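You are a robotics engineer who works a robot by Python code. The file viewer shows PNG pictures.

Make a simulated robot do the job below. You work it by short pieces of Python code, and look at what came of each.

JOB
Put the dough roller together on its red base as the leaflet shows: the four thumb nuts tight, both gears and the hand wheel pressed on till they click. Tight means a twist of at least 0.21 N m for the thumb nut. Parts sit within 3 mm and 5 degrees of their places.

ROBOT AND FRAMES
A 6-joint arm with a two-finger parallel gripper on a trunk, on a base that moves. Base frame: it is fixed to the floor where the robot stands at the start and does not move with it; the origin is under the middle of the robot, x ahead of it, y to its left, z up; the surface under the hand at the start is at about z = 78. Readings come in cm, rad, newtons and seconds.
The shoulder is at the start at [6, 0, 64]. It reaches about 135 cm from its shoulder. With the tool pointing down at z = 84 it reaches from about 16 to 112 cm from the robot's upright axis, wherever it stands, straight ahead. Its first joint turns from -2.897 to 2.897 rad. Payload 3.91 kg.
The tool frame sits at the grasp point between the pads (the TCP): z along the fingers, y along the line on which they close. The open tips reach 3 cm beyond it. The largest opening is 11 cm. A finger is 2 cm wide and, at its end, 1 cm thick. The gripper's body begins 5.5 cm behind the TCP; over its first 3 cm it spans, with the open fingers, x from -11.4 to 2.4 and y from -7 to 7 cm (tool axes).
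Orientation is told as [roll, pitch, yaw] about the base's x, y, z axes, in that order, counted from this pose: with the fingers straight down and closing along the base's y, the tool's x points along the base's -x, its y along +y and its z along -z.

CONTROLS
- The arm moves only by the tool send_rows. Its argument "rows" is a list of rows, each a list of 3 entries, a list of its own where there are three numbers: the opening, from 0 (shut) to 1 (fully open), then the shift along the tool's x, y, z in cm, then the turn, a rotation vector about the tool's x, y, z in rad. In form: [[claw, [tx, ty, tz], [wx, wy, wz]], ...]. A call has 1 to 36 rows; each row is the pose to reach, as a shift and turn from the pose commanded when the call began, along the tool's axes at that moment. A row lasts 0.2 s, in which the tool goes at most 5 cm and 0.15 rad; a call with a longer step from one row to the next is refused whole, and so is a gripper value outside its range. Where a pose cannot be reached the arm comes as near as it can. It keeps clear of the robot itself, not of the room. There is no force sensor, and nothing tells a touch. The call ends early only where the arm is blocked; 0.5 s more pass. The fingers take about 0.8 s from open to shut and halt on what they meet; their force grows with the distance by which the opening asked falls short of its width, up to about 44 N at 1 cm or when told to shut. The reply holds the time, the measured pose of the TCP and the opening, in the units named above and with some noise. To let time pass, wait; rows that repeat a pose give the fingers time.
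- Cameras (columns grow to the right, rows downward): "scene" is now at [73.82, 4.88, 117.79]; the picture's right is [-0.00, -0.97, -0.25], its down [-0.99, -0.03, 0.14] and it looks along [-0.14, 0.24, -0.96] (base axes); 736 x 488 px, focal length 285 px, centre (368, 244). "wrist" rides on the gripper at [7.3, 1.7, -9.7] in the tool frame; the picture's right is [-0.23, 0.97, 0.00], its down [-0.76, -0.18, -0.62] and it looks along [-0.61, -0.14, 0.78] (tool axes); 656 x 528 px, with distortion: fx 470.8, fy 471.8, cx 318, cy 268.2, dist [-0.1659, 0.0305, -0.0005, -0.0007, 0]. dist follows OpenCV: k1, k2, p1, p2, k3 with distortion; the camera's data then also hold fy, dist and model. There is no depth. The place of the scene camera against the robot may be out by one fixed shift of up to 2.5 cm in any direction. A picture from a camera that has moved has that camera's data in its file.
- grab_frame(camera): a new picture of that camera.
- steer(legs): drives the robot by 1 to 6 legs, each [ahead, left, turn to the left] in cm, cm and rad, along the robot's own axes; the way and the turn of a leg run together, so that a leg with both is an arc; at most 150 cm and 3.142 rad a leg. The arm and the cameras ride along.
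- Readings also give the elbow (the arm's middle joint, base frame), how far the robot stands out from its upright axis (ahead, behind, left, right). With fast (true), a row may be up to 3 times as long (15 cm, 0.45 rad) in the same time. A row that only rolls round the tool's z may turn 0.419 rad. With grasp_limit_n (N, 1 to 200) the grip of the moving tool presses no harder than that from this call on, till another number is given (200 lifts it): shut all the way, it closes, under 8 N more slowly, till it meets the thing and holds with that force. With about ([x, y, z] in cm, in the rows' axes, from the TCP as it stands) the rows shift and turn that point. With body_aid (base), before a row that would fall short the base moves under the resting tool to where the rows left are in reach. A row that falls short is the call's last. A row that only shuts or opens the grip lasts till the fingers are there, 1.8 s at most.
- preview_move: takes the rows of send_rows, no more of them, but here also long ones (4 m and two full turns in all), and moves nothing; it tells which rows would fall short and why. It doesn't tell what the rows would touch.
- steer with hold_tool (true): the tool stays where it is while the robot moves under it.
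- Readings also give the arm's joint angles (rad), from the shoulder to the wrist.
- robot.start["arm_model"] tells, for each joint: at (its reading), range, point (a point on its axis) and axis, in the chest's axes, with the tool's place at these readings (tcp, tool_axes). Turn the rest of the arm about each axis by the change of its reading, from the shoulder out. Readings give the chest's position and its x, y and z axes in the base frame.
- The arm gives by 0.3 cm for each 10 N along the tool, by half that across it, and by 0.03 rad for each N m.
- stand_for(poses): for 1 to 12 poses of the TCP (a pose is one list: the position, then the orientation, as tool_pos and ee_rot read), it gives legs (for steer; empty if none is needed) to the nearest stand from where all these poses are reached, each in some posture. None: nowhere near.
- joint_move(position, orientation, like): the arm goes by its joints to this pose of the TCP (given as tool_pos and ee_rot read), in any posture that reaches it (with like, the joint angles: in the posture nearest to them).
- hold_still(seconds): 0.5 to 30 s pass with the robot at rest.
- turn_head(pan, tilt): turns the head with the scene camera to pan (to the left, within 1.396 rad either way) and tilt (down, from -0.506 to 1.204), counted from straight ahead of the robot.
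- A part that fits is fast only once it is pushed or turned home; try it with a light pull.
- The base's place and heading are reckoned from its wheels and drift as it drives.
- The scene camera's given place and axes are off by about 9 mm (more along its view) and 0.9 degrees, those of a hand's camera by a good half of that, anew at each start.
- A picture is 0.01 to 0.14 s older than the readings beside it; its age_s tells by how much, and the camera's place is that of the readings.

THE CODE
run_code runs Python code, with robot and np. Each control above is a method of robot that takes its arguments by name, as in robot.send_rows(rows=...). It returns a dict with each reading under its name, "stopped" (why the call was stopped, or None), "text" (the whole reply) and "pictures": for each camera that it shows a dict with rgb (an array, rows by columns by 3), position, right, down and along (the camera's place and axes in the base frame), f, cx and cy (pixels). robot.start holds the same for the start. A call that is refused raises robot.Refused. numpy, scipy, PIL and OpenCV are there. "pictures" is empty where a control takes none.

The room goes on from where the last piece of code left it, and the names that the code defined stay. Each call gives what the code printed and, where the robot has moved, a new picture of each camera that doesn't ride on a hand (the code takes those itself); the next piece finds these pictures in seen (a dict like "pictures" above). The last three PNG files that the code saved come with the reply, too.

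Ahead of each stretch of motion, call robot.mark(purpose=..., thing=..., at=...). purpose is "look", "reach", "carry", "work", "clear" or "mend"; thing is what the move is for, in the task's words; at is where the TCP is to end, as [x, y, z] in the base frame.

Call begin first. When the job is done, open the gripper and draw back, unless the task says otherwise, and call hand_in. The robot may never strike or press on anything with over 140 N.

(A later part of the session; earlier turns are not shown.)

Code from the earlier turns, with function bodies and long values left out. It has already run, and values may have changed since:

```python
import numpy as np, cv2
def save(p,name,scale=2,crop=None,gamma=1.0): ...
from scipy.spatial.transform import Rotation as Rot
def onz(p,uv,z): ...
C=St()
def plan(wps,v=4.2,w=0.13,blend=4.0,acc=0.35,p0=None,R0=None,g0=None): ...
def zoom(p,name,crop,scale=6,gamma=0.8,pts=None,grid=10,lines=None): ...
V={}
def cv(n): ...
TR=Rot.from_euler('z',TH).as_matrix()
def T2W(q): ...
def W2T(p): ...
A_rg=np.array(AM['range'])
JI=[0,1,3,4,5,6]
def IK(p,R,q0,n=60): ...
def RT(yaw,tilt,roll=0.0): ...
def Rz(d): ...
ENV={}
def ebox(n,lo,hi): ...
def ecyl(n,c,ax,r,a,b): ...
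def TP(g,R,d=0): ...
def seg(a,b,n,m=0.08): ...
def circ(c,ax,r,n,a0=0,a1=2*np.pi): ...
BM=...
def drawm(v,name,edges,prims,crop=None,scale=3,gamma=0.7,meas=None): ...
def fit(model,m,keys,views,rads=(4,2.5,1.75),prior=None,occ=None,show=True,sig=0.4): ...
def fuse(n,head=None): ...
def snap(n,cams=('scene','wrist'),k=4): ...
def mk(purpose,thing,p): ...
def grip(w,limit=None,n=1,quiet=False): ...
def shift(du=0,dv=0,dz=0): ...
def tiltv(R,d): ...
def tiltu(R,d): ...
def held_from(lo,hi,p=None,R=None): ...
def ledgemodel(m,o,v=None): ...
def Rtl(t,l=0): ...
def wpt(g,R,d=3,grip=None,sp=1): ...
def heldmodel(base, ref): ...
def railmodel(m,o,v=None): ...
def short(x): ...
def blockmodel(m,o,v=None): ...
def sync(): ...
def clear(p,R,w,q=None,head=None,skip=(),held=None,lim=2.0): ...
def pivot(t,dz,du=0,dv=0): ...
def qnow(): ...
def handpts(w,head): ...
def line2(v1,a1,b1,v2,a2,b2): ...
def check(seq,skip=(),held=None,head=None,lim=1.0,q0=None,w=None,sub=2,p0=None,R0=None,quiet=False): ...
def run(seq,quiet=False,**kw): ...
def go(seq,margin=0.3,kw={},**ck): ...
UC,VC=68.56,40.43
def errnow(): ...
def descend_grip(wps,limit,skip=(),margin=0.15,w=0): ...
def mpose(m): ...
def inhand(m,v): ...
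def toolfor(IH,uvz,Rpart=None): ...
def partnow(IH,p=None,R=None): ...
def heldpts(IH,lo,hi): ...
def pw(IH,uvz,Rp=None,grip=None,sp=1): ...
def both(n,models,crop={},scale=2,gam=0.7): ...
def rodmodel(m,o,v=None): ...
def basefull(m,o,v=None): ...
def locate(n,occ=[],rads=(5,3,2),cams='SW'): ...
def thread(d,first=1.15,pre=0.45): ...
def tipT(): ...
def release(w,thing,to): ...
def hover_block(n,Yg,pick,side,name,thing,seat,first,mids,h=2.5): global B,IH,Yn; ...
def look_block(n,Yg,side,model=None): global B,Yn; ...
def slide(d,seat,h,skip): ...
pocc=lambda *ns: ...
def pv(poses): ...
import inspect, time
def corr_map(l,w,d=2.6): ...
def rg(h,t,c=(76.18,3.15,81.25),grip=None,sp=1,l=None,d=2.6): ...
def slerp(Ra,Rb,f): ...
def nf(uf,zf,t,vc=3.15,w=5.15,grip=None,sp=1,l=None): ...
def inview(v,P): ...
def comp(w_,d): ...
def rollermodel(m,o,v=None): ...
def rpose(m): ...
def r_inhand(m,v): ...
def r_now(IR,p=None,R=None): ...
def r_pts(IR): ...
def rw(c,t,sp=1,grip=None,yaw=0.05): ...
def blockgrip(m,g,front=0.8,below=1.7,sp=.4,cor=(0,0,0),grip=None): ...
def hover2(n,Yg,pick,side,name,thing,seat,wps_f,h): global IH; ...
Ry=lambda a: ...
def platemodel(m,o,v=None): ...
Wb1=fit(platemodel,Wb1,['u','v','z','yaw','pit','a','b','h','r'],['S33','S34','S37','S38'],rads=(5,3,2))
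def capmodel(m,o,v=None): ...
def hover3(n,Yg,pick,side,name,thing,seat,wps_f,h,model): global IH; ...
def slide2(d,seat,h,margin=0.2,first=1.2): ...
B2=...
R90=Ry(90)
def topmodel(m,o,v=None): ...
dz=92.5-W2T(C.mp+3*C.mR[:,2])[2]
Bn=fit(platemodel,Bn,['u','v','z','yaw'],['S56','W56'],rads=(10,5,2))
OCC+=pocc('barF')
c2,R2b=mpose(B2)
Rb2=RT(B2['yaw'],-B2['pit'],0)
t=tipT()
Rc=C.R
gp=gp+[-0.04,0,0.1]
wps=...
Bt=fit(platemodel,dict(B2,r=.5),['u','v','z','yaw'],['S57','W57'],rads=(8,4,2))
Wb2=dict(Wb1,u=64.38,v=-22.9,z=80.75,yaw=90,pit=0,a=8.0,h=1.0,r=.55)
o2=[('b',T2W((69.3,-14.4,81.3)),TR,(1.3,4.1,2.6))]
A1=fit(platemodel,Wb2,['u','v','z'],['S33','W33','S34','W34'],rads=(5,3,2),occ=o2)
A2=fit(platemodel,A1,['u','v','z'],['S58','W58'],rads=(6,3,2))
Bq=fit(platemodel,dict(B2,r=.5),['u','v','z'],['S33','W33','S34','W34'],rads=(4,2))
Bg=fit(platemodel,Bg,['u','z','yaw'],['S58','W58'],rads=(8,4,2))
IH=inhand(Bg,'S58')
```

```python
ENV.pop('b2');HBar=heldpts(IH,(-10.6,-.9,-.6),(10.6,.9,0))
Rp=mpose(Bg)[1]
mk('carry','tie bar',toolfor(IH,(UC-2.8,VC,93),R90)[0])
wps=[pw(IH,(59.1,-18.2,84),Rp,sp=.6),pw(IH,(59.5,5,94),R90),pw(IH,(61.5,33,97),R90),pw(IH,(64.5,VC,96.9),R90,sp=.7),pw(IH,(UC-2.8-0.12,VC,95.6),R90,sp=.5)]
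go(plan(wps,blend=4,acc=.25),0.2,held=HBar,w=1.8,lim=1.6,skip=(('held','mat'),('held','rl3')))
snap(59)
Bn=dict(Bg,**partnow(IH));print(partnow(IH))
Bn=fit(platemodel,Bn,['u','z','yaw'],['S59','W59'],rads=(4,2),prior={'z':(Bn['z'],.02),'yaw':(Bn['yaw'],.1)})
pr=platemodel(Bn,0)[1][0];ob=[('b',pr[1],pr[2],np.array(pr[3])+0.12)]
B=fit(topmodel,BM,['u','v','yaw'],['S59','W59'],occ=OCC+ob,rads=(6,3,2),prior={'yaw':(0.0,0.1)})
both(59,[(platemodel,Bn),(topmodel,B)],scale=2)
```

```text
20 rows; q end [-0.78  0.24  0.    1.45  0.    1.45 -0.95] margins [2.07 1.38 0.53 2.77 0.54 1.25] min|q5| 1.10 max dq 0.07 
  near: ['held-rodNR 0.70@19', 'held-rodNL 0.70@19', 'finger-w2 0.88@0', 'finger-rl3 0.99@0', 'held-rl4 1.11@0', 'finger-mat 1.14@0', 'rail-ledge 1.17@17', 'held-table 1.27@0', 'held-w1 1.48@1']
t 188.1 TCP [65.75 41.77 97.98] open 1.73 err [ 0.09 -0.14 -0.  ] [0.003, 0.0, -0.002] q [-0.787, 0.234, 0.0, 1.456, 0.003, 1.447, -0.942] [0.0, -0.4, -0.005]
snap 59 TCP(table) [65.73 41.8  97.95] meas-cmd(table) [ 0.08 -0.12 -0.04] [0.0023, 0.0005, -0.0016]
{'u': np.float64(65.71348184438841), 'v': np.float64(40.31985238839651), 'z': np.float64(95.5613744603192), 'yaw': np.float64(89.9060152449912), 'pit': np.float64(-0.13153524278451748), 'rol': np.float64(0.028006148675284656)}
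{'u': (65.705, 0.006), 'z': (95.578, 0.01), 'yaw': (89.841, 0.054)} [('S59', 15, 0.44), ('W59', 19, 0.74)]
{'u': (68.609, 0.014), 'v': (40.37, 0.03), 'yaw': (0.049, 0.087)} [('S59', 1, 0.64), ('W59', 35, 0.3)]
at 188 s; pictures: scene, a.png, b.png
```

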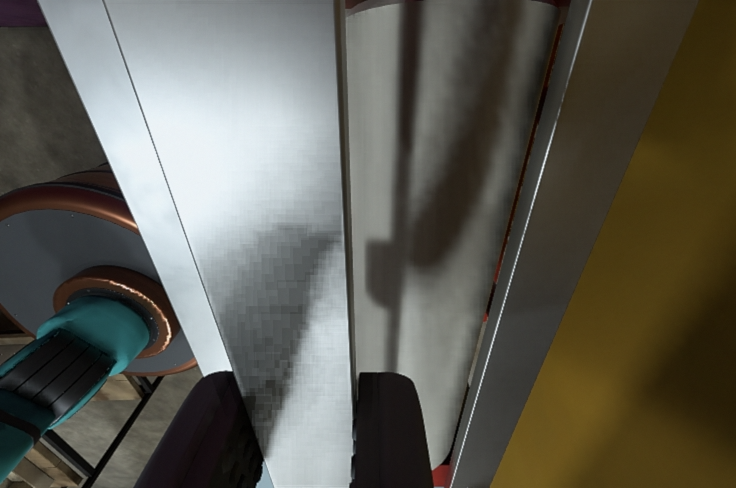

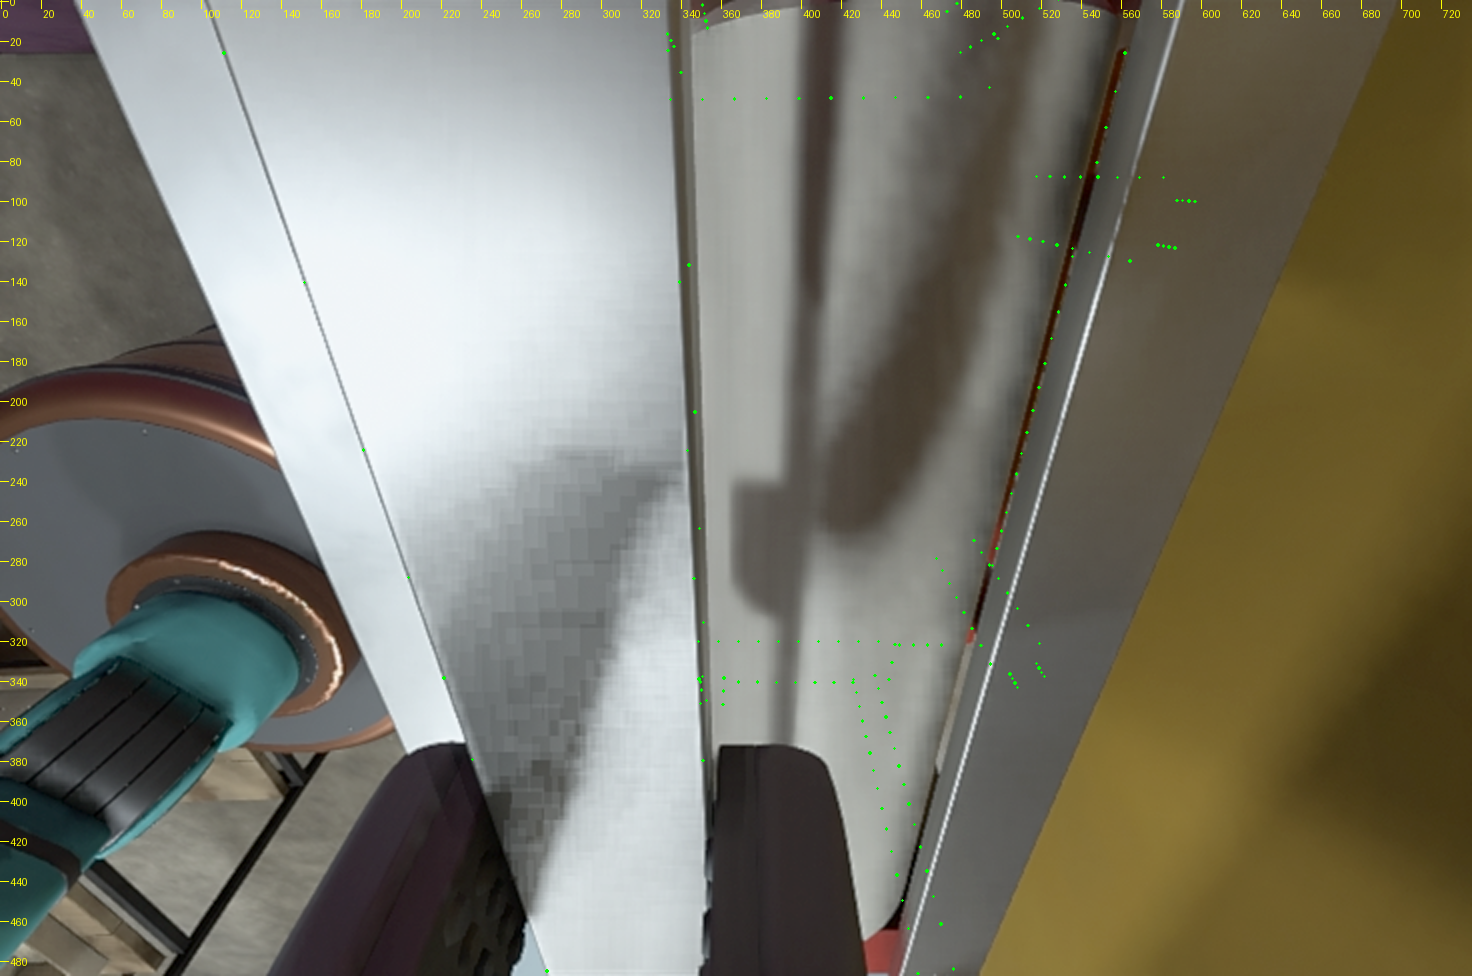

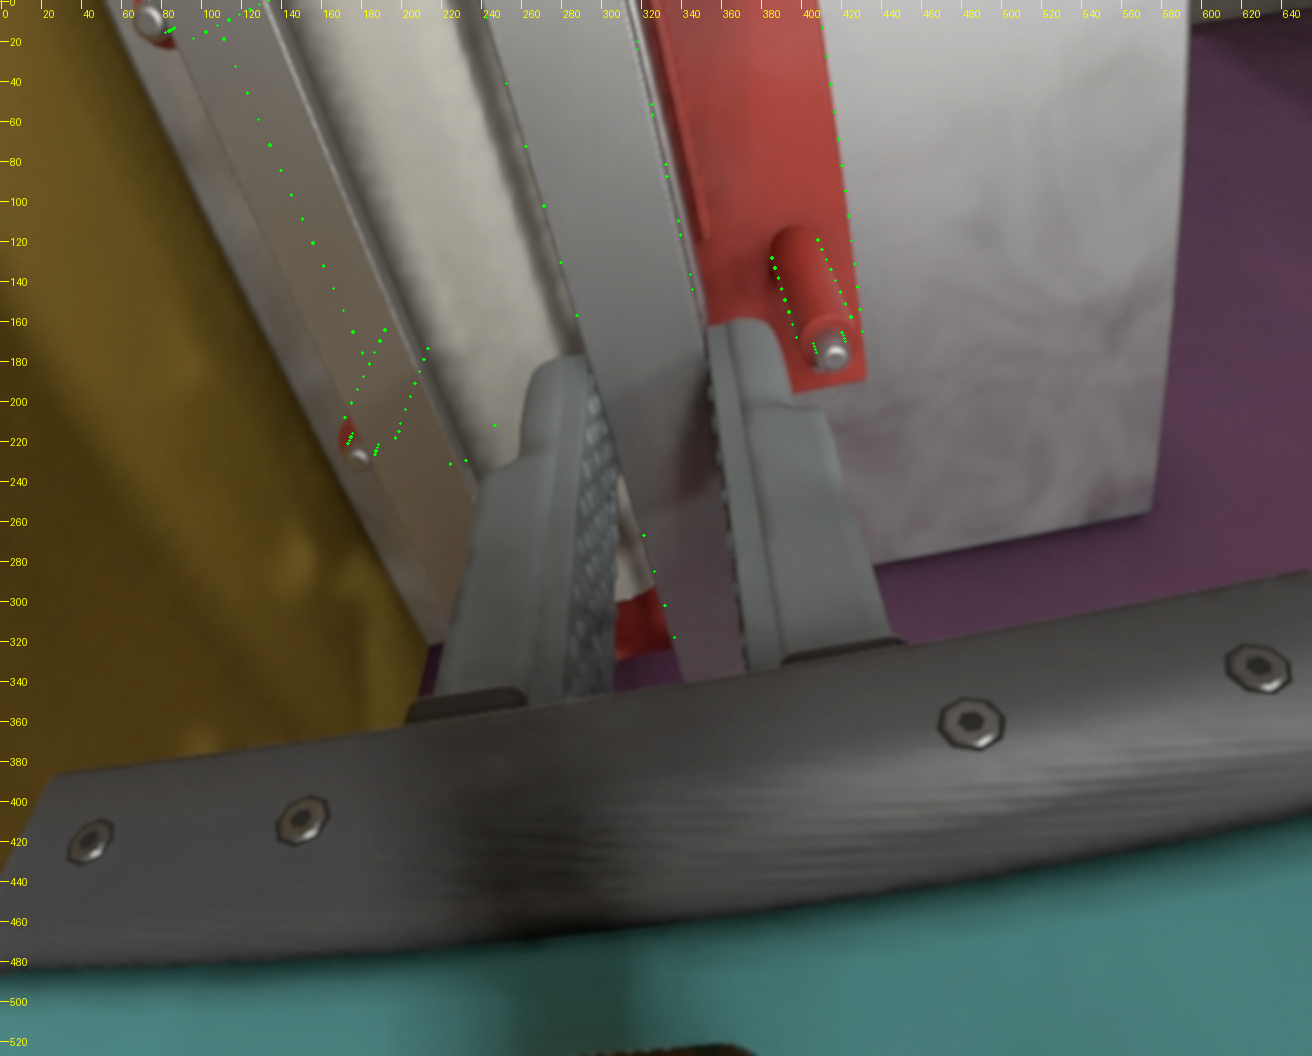

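```python
Bf=fit(platemodel,dict(Bg,u=71.33,v=40.4,z=92.37,yaw=90,pit=0),['u','yaw'],['S59','W59'],rads=(5,3,2),occ=ob)
un=0.5*(Bf['u']-5.6-0.02)+0.5*(B['u']-2.8);d=(un-Bn['u'],40.40-Bn['v']);print(d)
assert abs(d[0])<0.15
p0=C.p.copy()
run([(p0+T2W((d[0],d[1],-z)),C.R,C.g) for z in (0.2,0.5,0.8,1.1,1.35)])
snap(60)
print(partnow(IH))
Bn=fit(platemodel,dict(Bg,**partnow(IH)),['u','z','yaw','pit'],['S60','W60'],rads=(6,3,2))
a=np.hstack([V['S59']['p']['rgb'][0:488,60:400],V['S60']['p']['rgb'][0:488,60:400]]);save(a,'a.png',2,gamma=.7)
```

```text
{'u': (71.341, 0.004), 'yaw': (89.912, 0.045)} [('S59', 59, 0.32), ('W59', 27, 0.68)]
(np.float64(0.059468781626208056), np.float64(0.08014761160348627))
t 189.5 TCP [65.7  41.87 96.57] open 1.73 err [-0.02 -0.12 -0.06] [0.003, 0.002, -0.002] q [-0.787, 0.237, 0.0, 1.475, 0.003, 1.424, -0.942] [0.0, -0.4, -0.005]
snap 60 TCP(table) [65.76 41.91 96.6 ] meas-cmd(table) [ 0.04 -0.09 -0.04] [0.0014, 0.0021, -0.0019]
{'u': np.float64(65.73104592378462), 'v': np.float64(40.42506893284829), 'z': np.float64(94.20993090544162), 'yaw': np.float64(89.8919787597687), 'pit': np.float64(-0.077676463228303), 'rol': np.float64(0.1203845974998963)}
{'u': (65.736, 0.005), 'z': (94.254, 0.021), 'yaw': (89.892, 0.05), 'pit': (0.009, 0.202)} [('S60', 15, 0.29), ('W60', 20, 0.6)]
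at 190 s; pictures: scene, a.png
```

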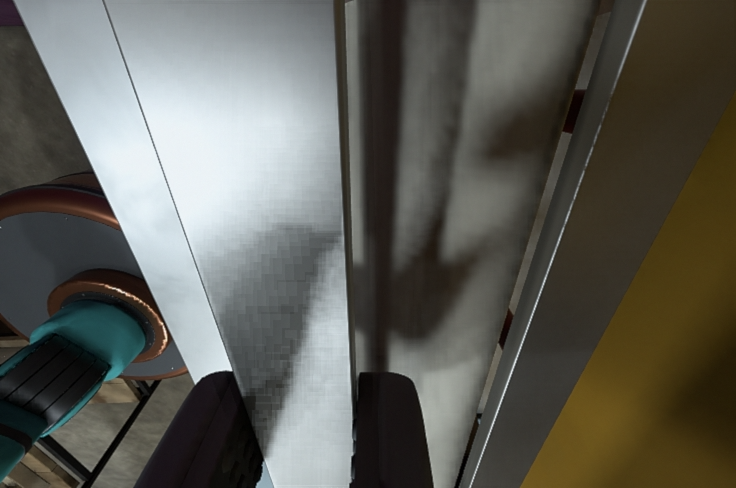

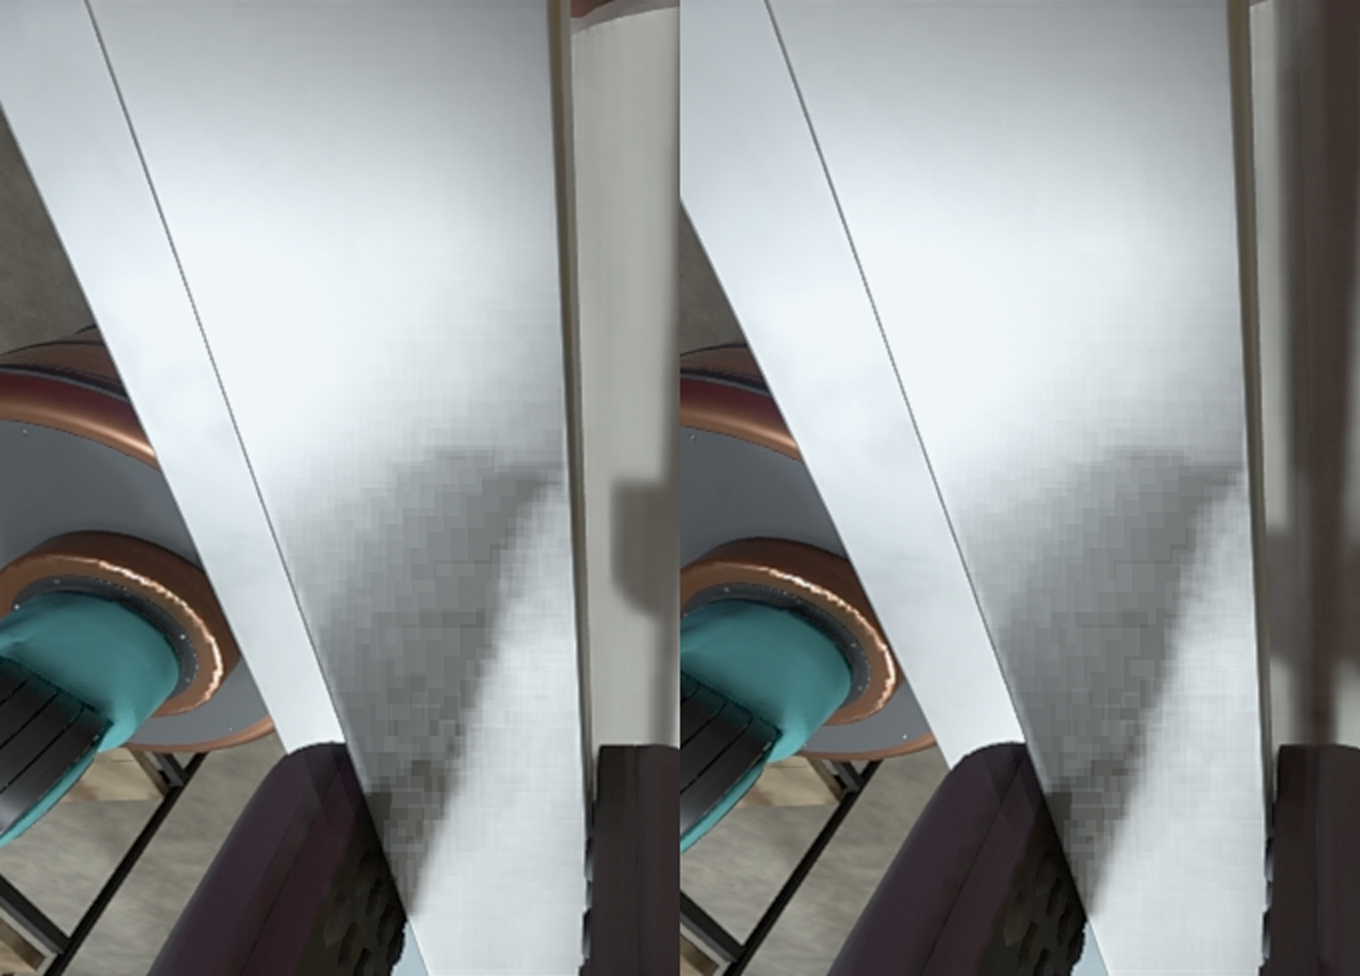

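```python
dz=92.5-W2T(C.mp+3*C.mR[:,2])[2];print(dz)
run([(shift(0,0,dz*f),C.R,C.g) for f in (.35,.75,1)])
release(2.5,'tie bar',C.p+T2W((-4,0,4)))
snap(61)
Bn=dict(Bg,u=UC-2.8,v=VC,z=92.4,yaw=90,pit=0)
Bn=fit(platemodel,Bn,['u','z','yaw'],['S61','W61'],rads=(10,5,2))
ebox('barN',(UC-3.7,VC-10.6,91.8),(UC-1.9,VC+10.6,92.4));OCC+=pocc('barN')
both(61,[(platemodel,Bn)],scale=1)
NP={'NL':(UC-2.8,VC+9.5),'FL':(UC+2.8,VC+9.5),'NR':(UC-2.8,VC-9.5),'FR':(UC+2.8,VC-9.5)}
def nutpose(k,zc,az,g,roll):
    """zc: height of nut's middle; tips placed so that the lowest corner is 0.25 above the nut's bottom"""
    R=RT(az,g,roll);s,c=np.sin(np.radians(g)),np.cos(np.radians(g))
    tip=np.array([*NP[k],zc-0.85+0.25+s])+(TR.T@R)[:,2]*np.array([1,1,0])/max(s,1e-6)*min(0.75,s*1.2)
    return TP(tip,R,3),R
def scan(k,g,roll,zc,q0,azs,w=4.0):
    out=[];q=np.array(q0,float)
    for az in azs:
        p,R=nutpose(k,zc,az,g,roll);q,e=IK(p,R,q)
        cl=clear(p,R,w,q,None,('rod'+k,('finger','barN'),('finger','barF'),('finger','capL'),('finger','capR')),None,1.5)
        m=np.minimum(q-A_rg[:,0],A_rg[:,1]-q)[JI].min()
        kk=min(cl,key=cl.get) if cl else None
        out.append((az,cl[kk] if kk else 1.5,kk,m,q.copy(),e))
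    return out
def rng(o,thr=0.5):
    s='';cur=None
    for az,c,kk,m,q,e in o:
        ok=c>=thr and m>0.08 and e<0.01
        if ok and cur is None: cur=az;
        if not ok and cur is not None: s+='[%d..%d stop:%s] '%(cur,last,kk if c<thr else 'joint');cur=None
        last=az
    if cur is not None: s+='[%d..%d end]'%(cur,last)
    return s
for k in ('NL','FL'):
    for zc in (95.1,93.25):
        print(k,zc,rng(scan(k,0,0,zc,[-.8,.3,0,1.4,0,1.4,-2.9],range(205,-140,-5))))
```

```text
-1.0952583738546338
t 190.5 TCP [65.79 42.05 95.49] open 1.73 err [ 0.07  0.06 -0.05] [0.003, 0.0, -0.002] q [-0.789, 0.239, 0.0, 1.491, 0.003, 1.405, -0.942] [0.0, -0.4, -0.005]
t 191.2 TCP [65.84 42.03 95.41] open 2.52 err [ 0.13  0.04 -0.13] [0.002, 0.0, -0.0] q [-0.787, 0.239, 0.0, 1.492, 0.003, 1.405, -0.944] [0.0, -0.4, -0.005]
snap 61 TCP(table) [65.85 42.   95.44] meas-cmd(table) [ 0.14  0.01 -0.1 ] [0.0007, 0.0005, -0.0001]
{'u': (65.719, 0.006), 'z': (92.233, 0.014), 'yaw': (89.793, 0.06)} [('S61', 30, 0.85), ('W61', 19, 0.53)]
NL 95.1 [205..125 stop:('head', 'lwall')] [55..-125 stop:joint] 
NL 93.25 [190..125 stop:('head', 'lwall')] [10..-85 stop:('finger', 'white')] 
FL 95.1 [160..125 stop:('head', 'lwall')] [-60..-125 stop:joint] 
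FL 93.25 [-95..-125 stop:joint]
at 191 s; pictures: scene, a.png, b.png
```

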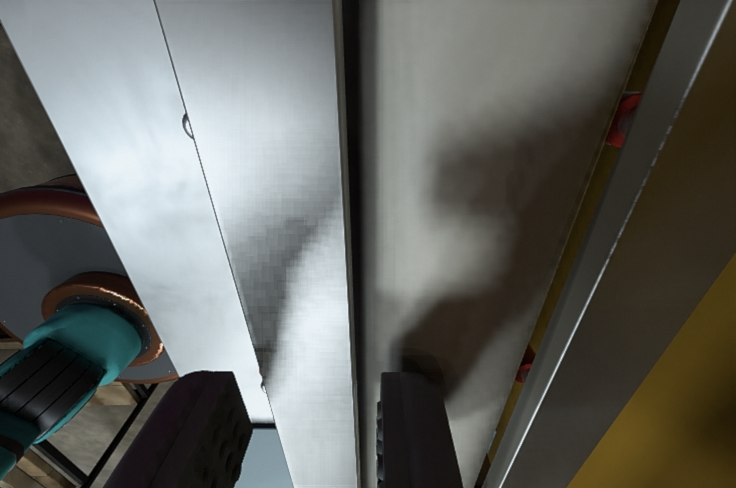

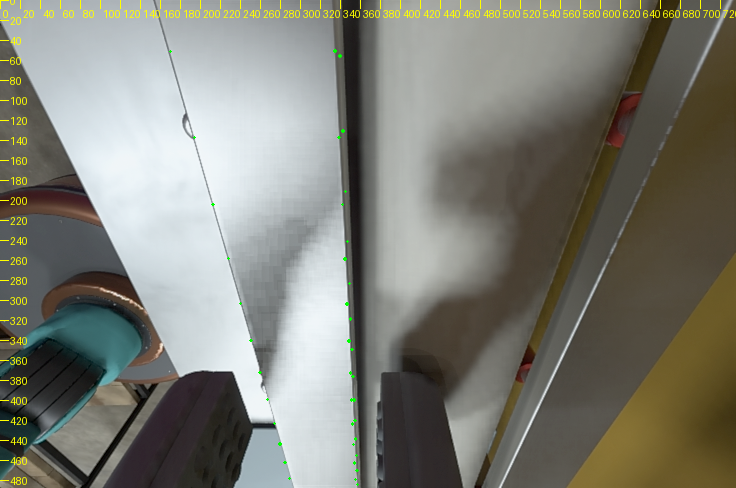

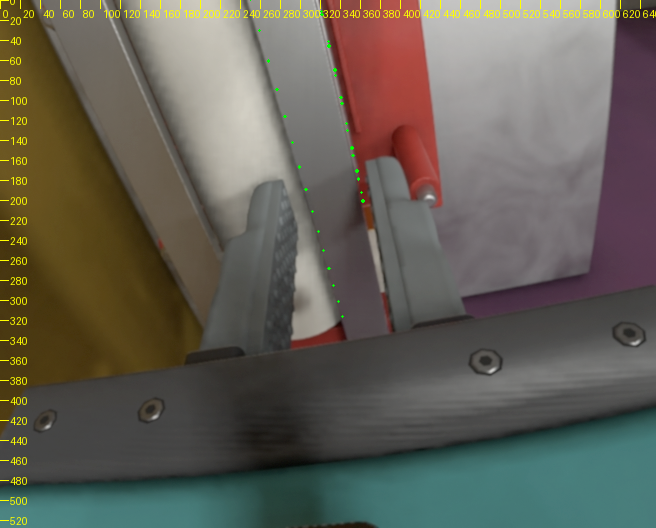

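```python
def scan(k,g,roll,zc,q0,azs,w=4.0):
    out=[];q=np.array(q0,float)
    for az in azs:
        p,R=nutpose(k,zc,az,g,roll);q,e=IK(p,R,q)
        cl=clear(p,R,w,q,None,('rod'+k,('finger','barN'),('finger','barF'),('finger','capL'),('finger','capR'),('finger','white')),None,1.5)
        m=np.minimum(q-A_rg[:,0],A_rg[:,1]-q)[JI].min()
        kk=min(cl,key=cl.get) if cl else None
        out.append((az,cl[kk] if kk else 1.5,kk,m,q.copy(),e))
    return out
def scan2(k,g,roll,az0=0,lo=-130,hi=130,step=10,zcs=(95.1,93.25),q6=None):
    q0=[-.8,.1,0,1.8,-.5,.9,(0.9 if roll==0 else -2.2) if q6 is None else q6];res=[]
    for zc in zcs:
        a=scan(k,g,roll,zc,q0,range(az0,hi+1,step));b=scan(k,g,roll,zc,q0,range(az0-step,lo-1,-step));res.append(a[::-1]+b)
    o=[min(x,key=lambda y:y[1]) for x in zip(*res)]
    return o
t0=time.time()
for k in ('NL','FL','NR','FR'):
    for roll in (0,180):
        for g in (20,35,50,62):
            print(k,'roll',roll,'tilt',g,rng(scan2(k,g,roll)))
print(time.time()-t0)
```

```text
NL roll 0 tilt 20 [130..-40 stop:('cam', 'lwall')] 
NL roll 0 tilt 35 [80..-30 stop:('forearm', 'lwall')] 
NL roll 0 tilt 50 [80..-20 stop:('forearm', 'lwall')] 
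NL roll 0 tilt 62 [80..-10 stop:('forearm', 'lwall')] 
NL roll 180 tilt 20 [30..-30 stop:('head', 'lwall')] 
NL roll 180 tilt 35 [30..-20 stop:('head', 'lwall')] 
NL roll 180 tilt 50 [30..-20 stop:('forearm', 'lwall')] 
NL roll 180 tilt 62 [30..-10 stop:('forearm', 'lwall')] 
FL roll 0 tilt 20 [100..-40 stop:('cam', 'lwall')] 
FL roll 0 tilt 35 [60..-30 stop:('forearm', 'lwall')] 
FL roll 0 tilt 50 [60..-20 stop:('forearm', 'lwall')] 
FL roll 0 tilt 62 [50..-10 stop:('forearm', 'lwall')] 
FL roll 180 tilt 20 [20..-30 stop:('head', 'lwall')] 
FL roll 180 tilt 35 [30..-20 stop:('head', 'lwall')] 
FL roll 180 tilt 50 [20..-20 stop:('forearm', 'lwall')] 
FL roll 180 tilt 62 [20..-10 stop:('forearm', 'lwall')] 
NR roll 0 tilt 20 
NR roll 0 tilt 35 [80..60 stop:('head', 'ledge')] [20..-20 stop:('head', 'ledge')] [-60..-100 stop:('wrist', 'ledge')] 
NR roll 0 tilt 50 [80..-90 stop:joint] 
NR roll 0 tilt 62 [80..-70 stop:('cam', 'barN')] 
NR roll 180 tilt 20 [-30..-60 stop:('rail', 'ledge')] 
NR roll 180 tilt 35 [20..-100 stop:('wrist', 'ledge')] 
NR roll 180 tilt 50 [20..-60 stop:('head', 'barN')] 
NR roll 180 tilt 62 [20..-60 stop:('head', 'barN')] 
FR roll 0 tilt 20 
FR roll 0 tilt 35 
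FR roll 0 tilt 50 
FR roll 0 tilt 62 [20..-20 stop:('head', 'ledge')] 
FR roll 180 tilt 20 
FR roll 180 tilt 35 
FR roll 180 tilt 50 [20..-20 stop:('head', 'barN')] 
FR roll 180 tilt 62 [40..-20 stop:('head', 'barN')] 
15.186601638793945
at 191 s; pictures: none, as the robot has not moved
```

```python
zoom(cv('S45'),'a.png',(110,30,300,200),6,0.5,grid=10)
zoom(cv('W58'),'b.png',(490,0,640,100),7,0.5,grid=10)
def holemodel(m,o,v=None):
    c=T2W((m['u'],m['v'],m['z']));return [circ(c,[0,0,1],m['r'],24)],[]
N1=dict(u=56.61,v=-1.69,z=80.5,r=0.42)
N1=fit(holemodel,N1,['u','v','z','r'],['S45','S37','S33','S38'],rads=(4,2))
```

```text
{'u': (56.521, 0.005), 'v': (-1.633, 0.005), 'z': (80.538, 0.006), 'r': (0.434, 0.004)} [('S45', 16, 1.7), ('S37', 24, 0.3), ('S33', 24, 0.43), ('S38', 24, 0.1)]
at 191 s; pictures: a.png, b.png
```

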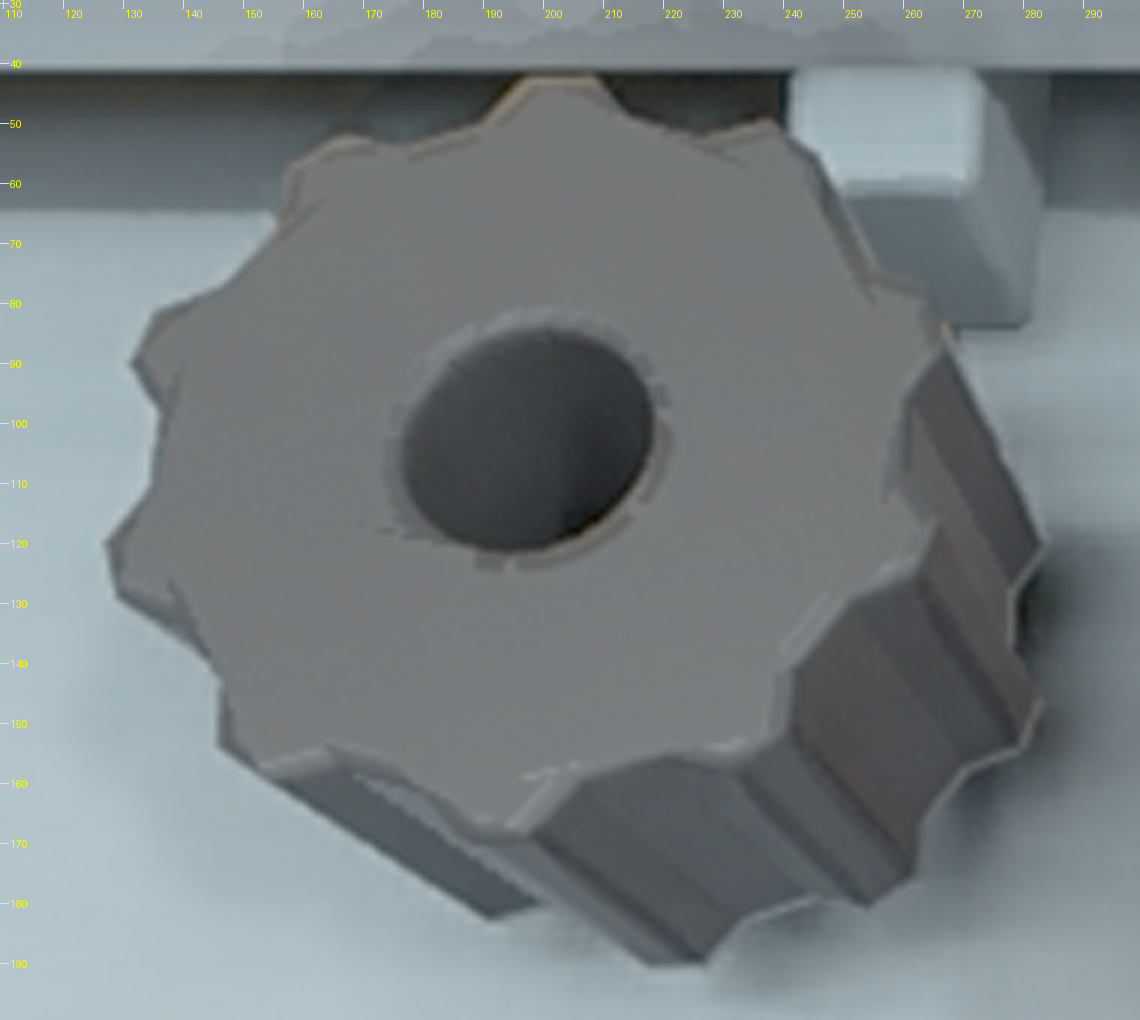

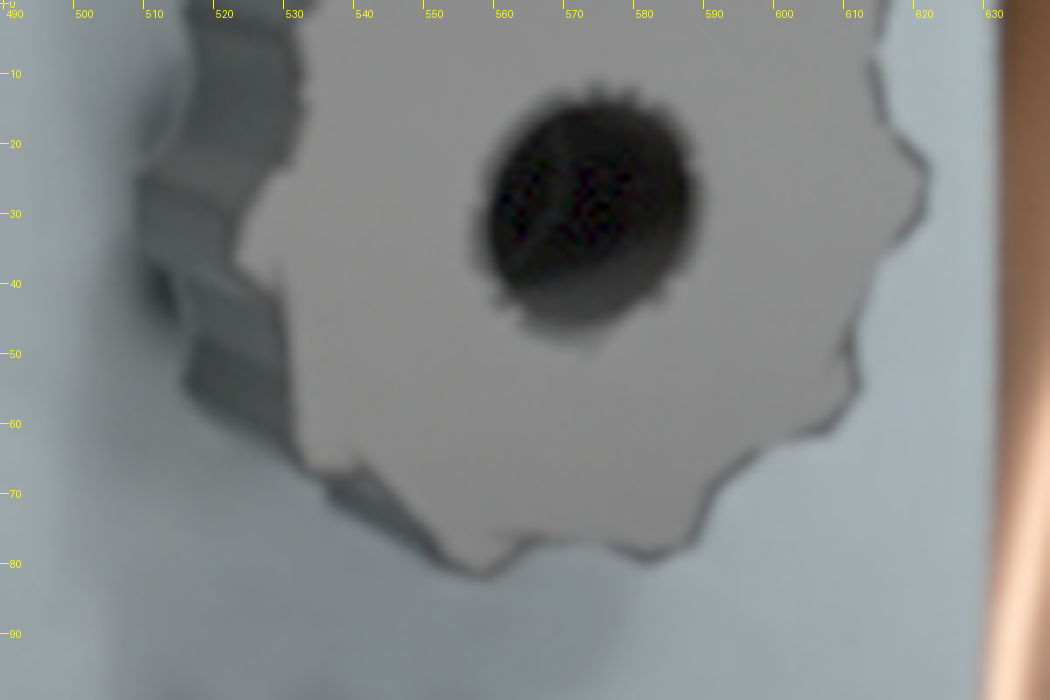

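```python
q=cv('S45');c=W2T(onz(q,(197.5,102.5),80.54));print(c)
for px in ((202.5,42),(241,52),(264,81),(262,120),(234,155),(192,170),(151,156),(128,124),(133,86),(162,54),(226,52),(259,103),(135,104),(176,54)):
    d=W2T(onz(q,px,80.54))-c;print(px,round(np.hypot(*d[:2]),2),round(np.degrees(np.arctan2(d[1],d[0])),1))
def nutmodel(m,o,v=None):
    R=TR@Rot.from_euler('ZYX',[0,m.get('pit',0),m.get('rol',0)],degrees=True).as_matrix()@Rz(m['yaw']);c=T2W((m['u'],m['v'],m['z']));f=lambda r,a,z=0:c+R@np.array([r*np.cos(np.radians(a)),r*np.sin(np.radians(a)),z])
    E_=[circ(c,R[:,2],m['r'],24)];ro,ri=m['ro'],m['ri']
    for k in range(10):
        a=36*k;E_+=[seg(f(ro,a-3.5),f(ro,a+3.5),1,.5),seg(f(ro,a+3.5),f(ri+.03,a+11),2,.3),seg(f(ri,a+13),f(ri,a+23),2,.25),seg(f(ri+.03,a+25),f(ro,a+32.5),2,.3)]
    return E_,[('c',c-R[:,2]*0.02,c-R[:,2]*m['h'],ri-0.02)]
N1=dict(u=56.52,v=-1.63,z=80.54,r=0.43,ro=1.5,ri=1.3,h=1.7,yaw=0)
N1=fit(nutmodel,N1,['u','v','z','yaw','ro','ri','r'],['S45','S37','S38'],rads=(3,2,1.5))
drawm('S45','a.png',*nutmodel(N1,0),crop=(110,30,300,200),scale=5,gamma=.5)
ca=cv('S45')['position']
for px in ((222,190),(257,178),(281,150)):
    for z in (78.8,):
        d=W2T(onz(q,px,z))-c;print('bottom',px,round(np.hypot(*d[:2]),2))
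```

```text
[56.46 -1.67 80.54]
(202.5, 42) 1.44 2.7
(241, 52) 1.42 -33.0
(264, 81) 1.4 -69.2
(262, 120) 1.39 -106.2
(234, 155) 1.43 -143.3
(192, 170) 1.46 -177.2
(151, 156) 1.4 146.7
(128, 124) 1.42 110.0
(133, 86) 1.43 74.7
(162, 54) 1.45 37.9
(226, 52) 1.28 -21.0
(259, 103) 1.25 -90.4
(135, 104) 1.27 91.7
(176, 54) 1.29 27.4
{'u': (56.526, 0.004), 'v': (-1.661, 0.003), 'z': (80.507, 0.004), 'yaw': (2.496, 0.201), 'ro': (1.442, 0.005), 'ri': (1.268, 0.004), 'r': (0.436, 0.004)} [('S45', 67, 0.8), ('S37', 92, 0.37), ('S38', 90, 0.36)]
bottom (222, 190) 1.22
bottom (257, 178) 1.04
bottom (281, 150) 1.16
at 191 s; pictures: a.png
```

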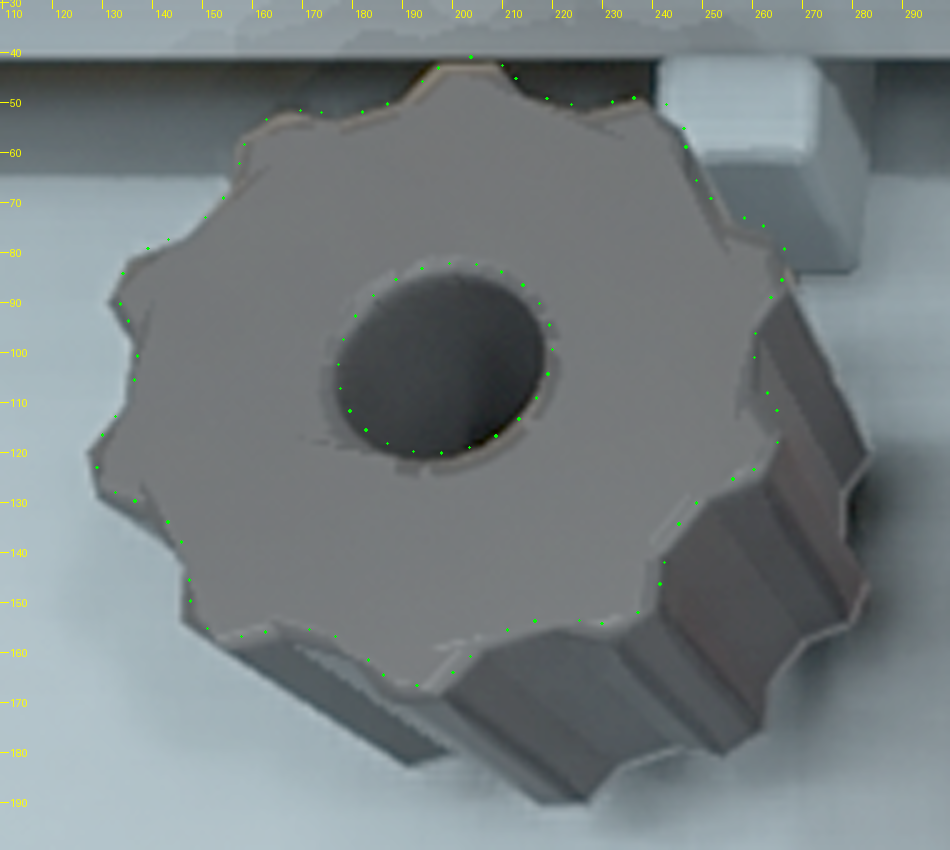

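```python
ecyl('n1',(56.53,-1.66),2,1.46,78.8,80.52)
t=tipT();Rc=C.R;Rn=RT(2.5,0,0)
gp=np.array((56.53-0.07,-1.66+0.08,79.25+0.13))
wps=[wpt(t+[0,0,3.3],Rc,sp=.6),wpt(t+[-6,-3,4],Rc),wpt((57,20,93),slerp(Rc,Rn,.55),grip=3.9/11),wpt(gp+[0,1.5,7],Rn),wpt(gp+[0,0,2.5],Rn,sp=.6),wpt(gp,Rn,sp=.3)]
mk('reach','thumb nut',wps[-1][0])
go(plan(wps,blend=2.5),0.2,lim=1.3)
print('tips',W2T(np.array(C.last['tool_pos'])+3*C.R[:,2]))
assert np.linalg.norm(errnow())<0.35
grip(0,15)
snap(62)
Ng=fit(nutmodel,N1,['u','v','z','yaw'],['S62','W62'],rads=(8,4,2),prior={'z':(80.52,.03)})
IH=inhand(Ng,'S62');print(IH[0])
both(62,[(nutmodel,Ng)],scale={'S':2,'W':2})
```

```text
20 rows; q end [-0.15 -0.08  0.    2.12 -0.    1.1  -0.06] margins [2.07 1.34 0.44 2.86 0.55 2.06] min|q5| 1.10 max dq 0.09 
  near: ['finger-n1 0.40@18', 'finger-mat 0.53@19', 'finger-white 0.72@0', 'finger-barN 0.73@0', 'finger-rl2 1.12@19', 'finger-table 1.28@19']
t 196.2 TCP [56.58 -1.47 82.21] open 3.96 err [ 0.12  0.11 -0.17] [0.003, -0.002, 0.0] q [-0.155, -0.087, 0.0, 2.126, 0.003, 1.1, -0.058] [0.0, -0.4, -0.005]
tips [56.58 -1.47 79.21]
t 197.5 TCP [56.59 -1.46 82.16] open 2.74 err [ 0.13  0.12 -0.22] [0.004, 0.003, 0.001] q [-0.155, -0.086, 0.0, 2.126, 0.003, 1.101, -0.058] [0.0, -0.4, -0.005]
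snap 62 TCP(table) [56.55 -1.53 82.19] meas-cmd(table) [ 0.09  0.05 -0.19] [0.0028, 0.0028, 0.0024]
{'u': (56.536, 0.009), 'v': (-1.532, 0.01), 'z': (80.52, 0.009), 'yaw': (4.33, 0.497)} [('S62', 3, 1.2), ('W62', 32, 0.21)]
[ 0.01 -0.01  1.67]
at 198 s; pictures: scene, a.png, b.png
```

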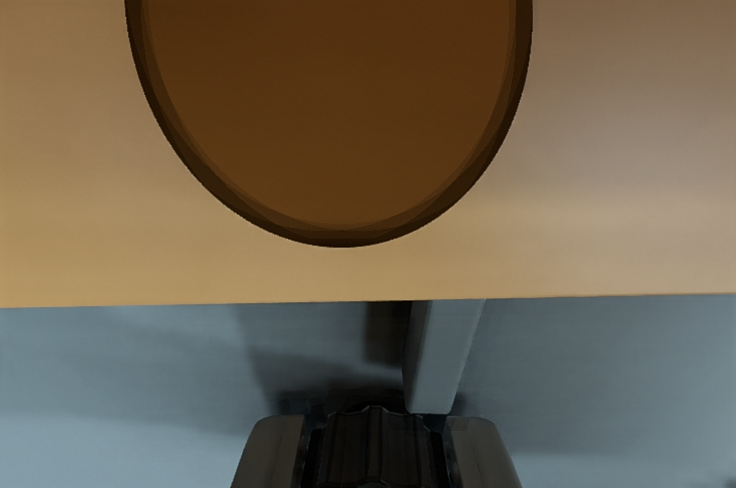

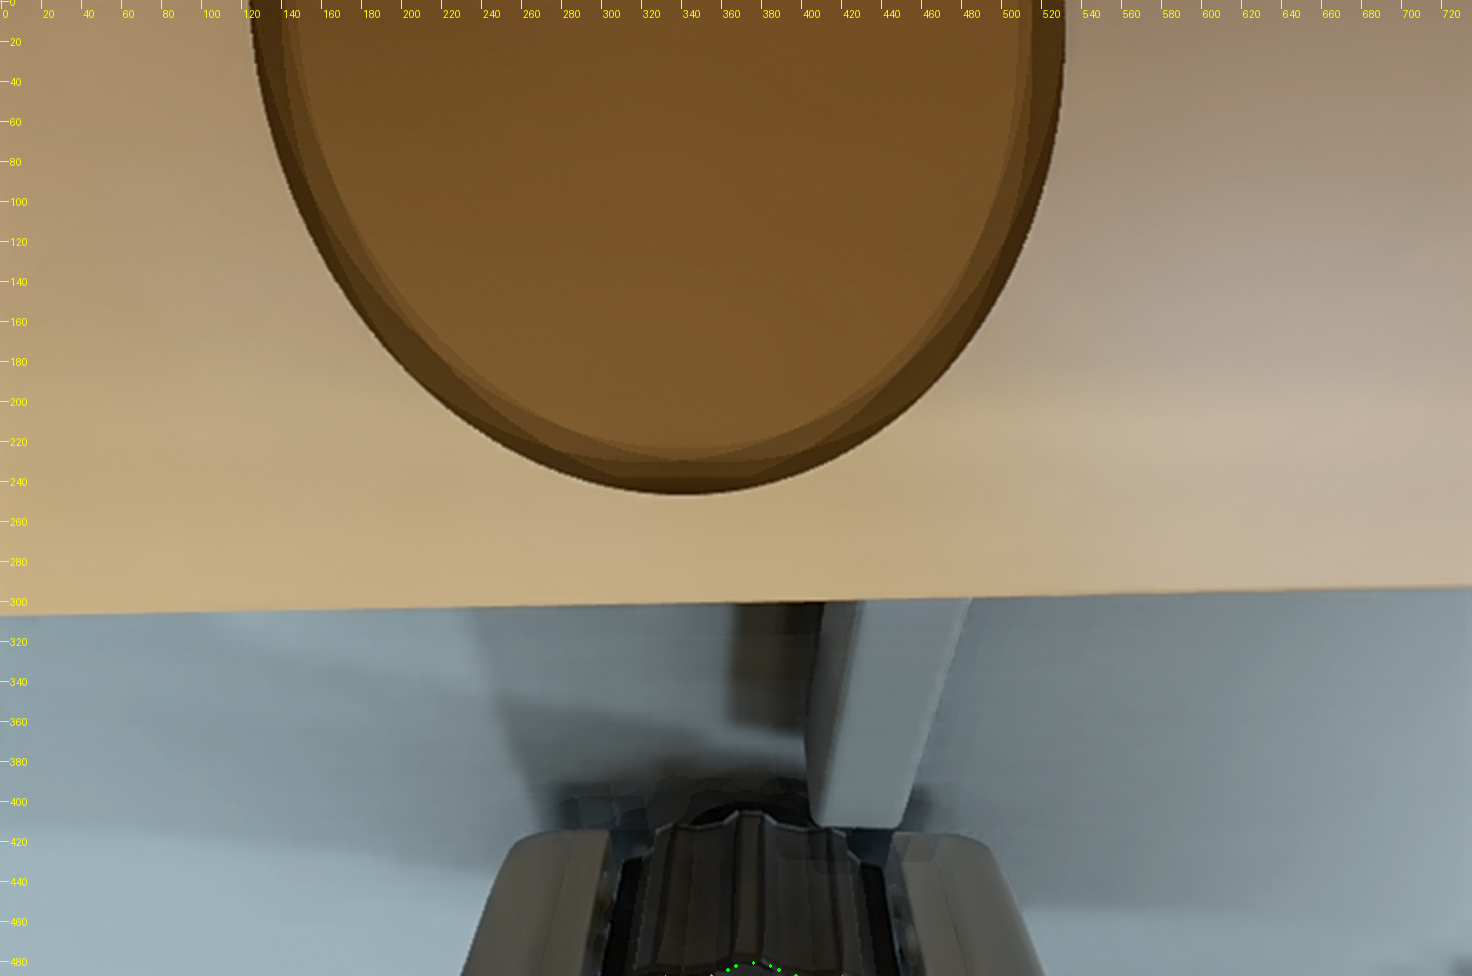

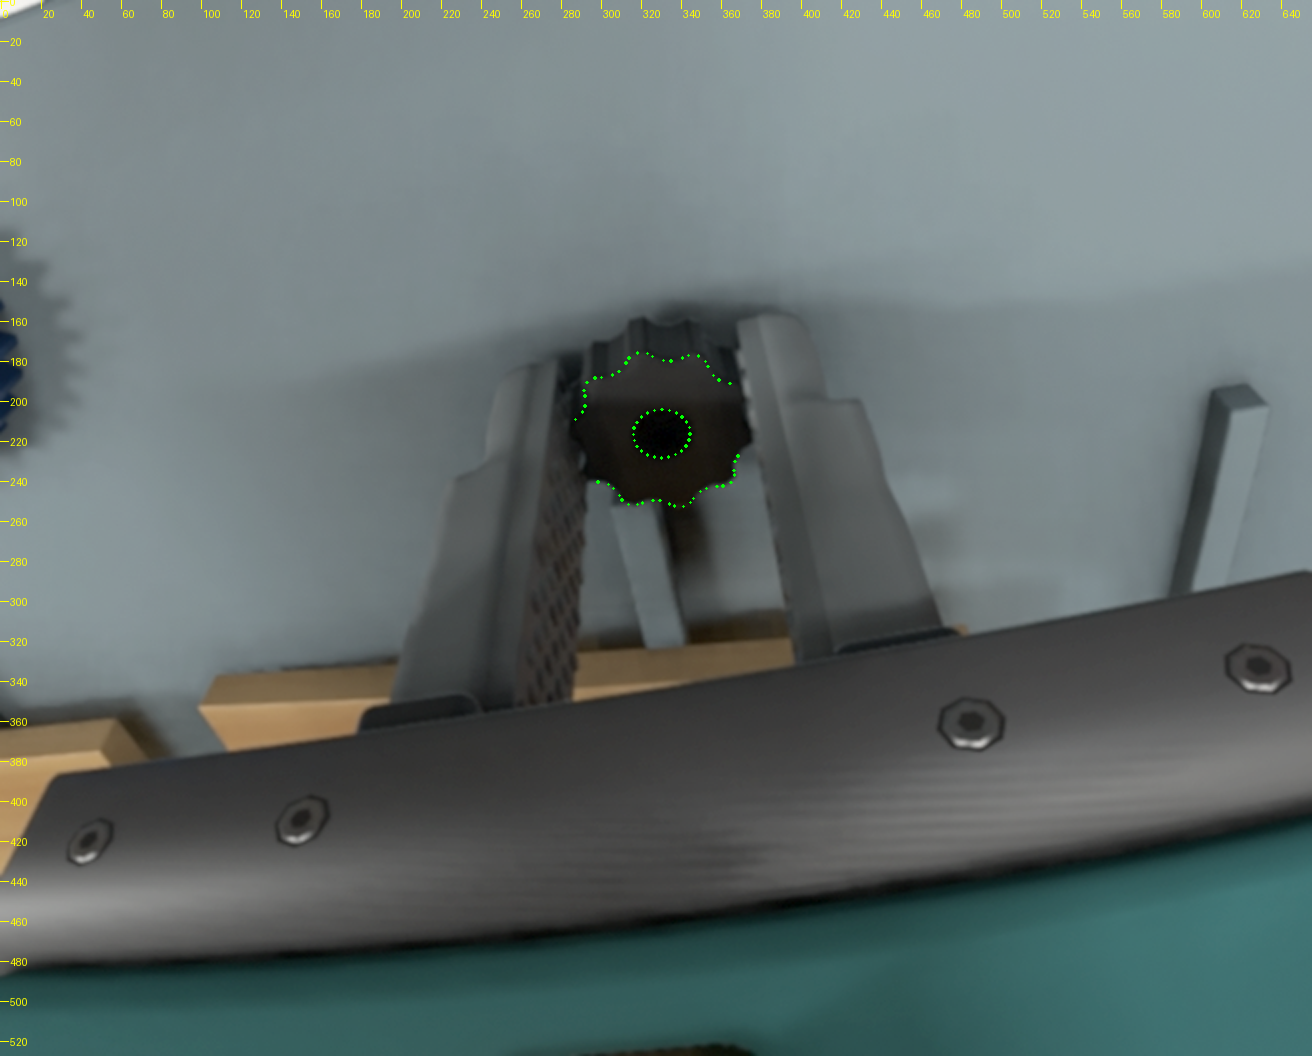

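```python
ENV.pop('n1')
def nutpts(IH): 
    P=[[1.45*np.cos(a),1.45*np.sin(a),z] for a in np.linspace(0,6.28,20) for z in (0,-.6,-1.25)]+[[r*np.cos(a),r*np.sin(a),-1.72] for a in np.linspace(0,6.28,12) for r in (0,.5,.9)]
    return np.array(P)@IH[1].T+IH[0]
def nw(IH,uvz,az,az0,sp=1,grip=None):
    """nut top at uvz, hand azimuth az (az0 = hand azimuth when the nut had yaw IHyaw)"""
    return pw(IH,uvz,Ry(az-az0),grip,sp)
az0=2.5-Ng['yaw']
k='NL';u,v=NP[k]
wps=[nw(IH,(56.5,-1.3,85),2.5,az0,.7),nw(IH,(55.5,20,96),30,az0),nw(IH,(58.5,41,98.5),50,az0),nw(IH,(u-1,v-1,98.5),50,az0,.7),nw(IH,(u-0.1,v+0.05,97.0),50,az0,.5)]
mk('carry','thumb nut',nw(IH,(u,v,95.9),50,az0)[0])
go(plan(wps,blend=4),0.4,held=nutpts(IH),w=2.8,lim=1.6,skip=(('held','mat'),))
snap(63)
Nn=dict(Ng,**partnow(IH));print(partnow(IH))
ob=[('c',T2W((Nn['u'],Nn['v'],Nn['z']+.1)),T2W((Nn['u'],Nn['v'],Nn['z']-1.8)),1.55)]
def machmodel(m,o,v=None):
    e,pr=topmodel(m,o,v);R=TR@Rz(m['yaw']);c=T2W((m['u'],m['v'],0))
    return e,pr
B=fit(topmodel,BM,['u','v','yaw'],['S63','W63'],occ=OCC+ob,rads=(6,3,2),prior={'yaw':(0.0,0.1)})
both(63,[(nutmodel,Nn),(topmodel,B)],scale=2)
```

```text
19 rows; q end [-0.87  0.33  0.    1.31  0.    1.5  -0.17] margins [1.99 1.34 0.45 2.86 0.49 2.81] min|q5| 1.12 max dq 0.07 
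  near: ['held-rl2 0.52@0', 'finger-rl2 0.83@0', 'held-rodNL 0.98@18', 'head-lwall 1.04@18', 'finger-mat 1.07@0', 'held-table 1.47@0', 'finger-rodNL 1.57@18']
t 202.4 TCP [65.68 50.07 98.47] open 2.74 err [ 0.01  0.07 -0.2 ] [0.005, 0.001, -0.002] q [-0.871, 0.326, 0.0, 1.314, 0.007, 1.497, -0.168] [0.0, -0.4, -0.005]
snap 63 TCP(table) [65.75 50.05 98.54] meas-cmd(table) [ 0.08  0.05 -0.14] [0.0039, 0.0011, -0.0021]
{'u': np.float64(65.73916149669974), 'v': np.float64(50.04049032175465), 'z': np.float64(96.86474330813758), 'yaw': np.float64(51.70974794945018), 'pit': np.float64(-0.13740618809585525), 'rol': np.float64(0.18528038046081818)}
{'u': (68.444, 0.007), 'v': (40.437, 0.012), 'yaw': (0.022, 0.044)} [('S63', 78, 0.56), ('W63', 8, 0.4)]
at 202 s; pictures: scene, a.png, b.png
```

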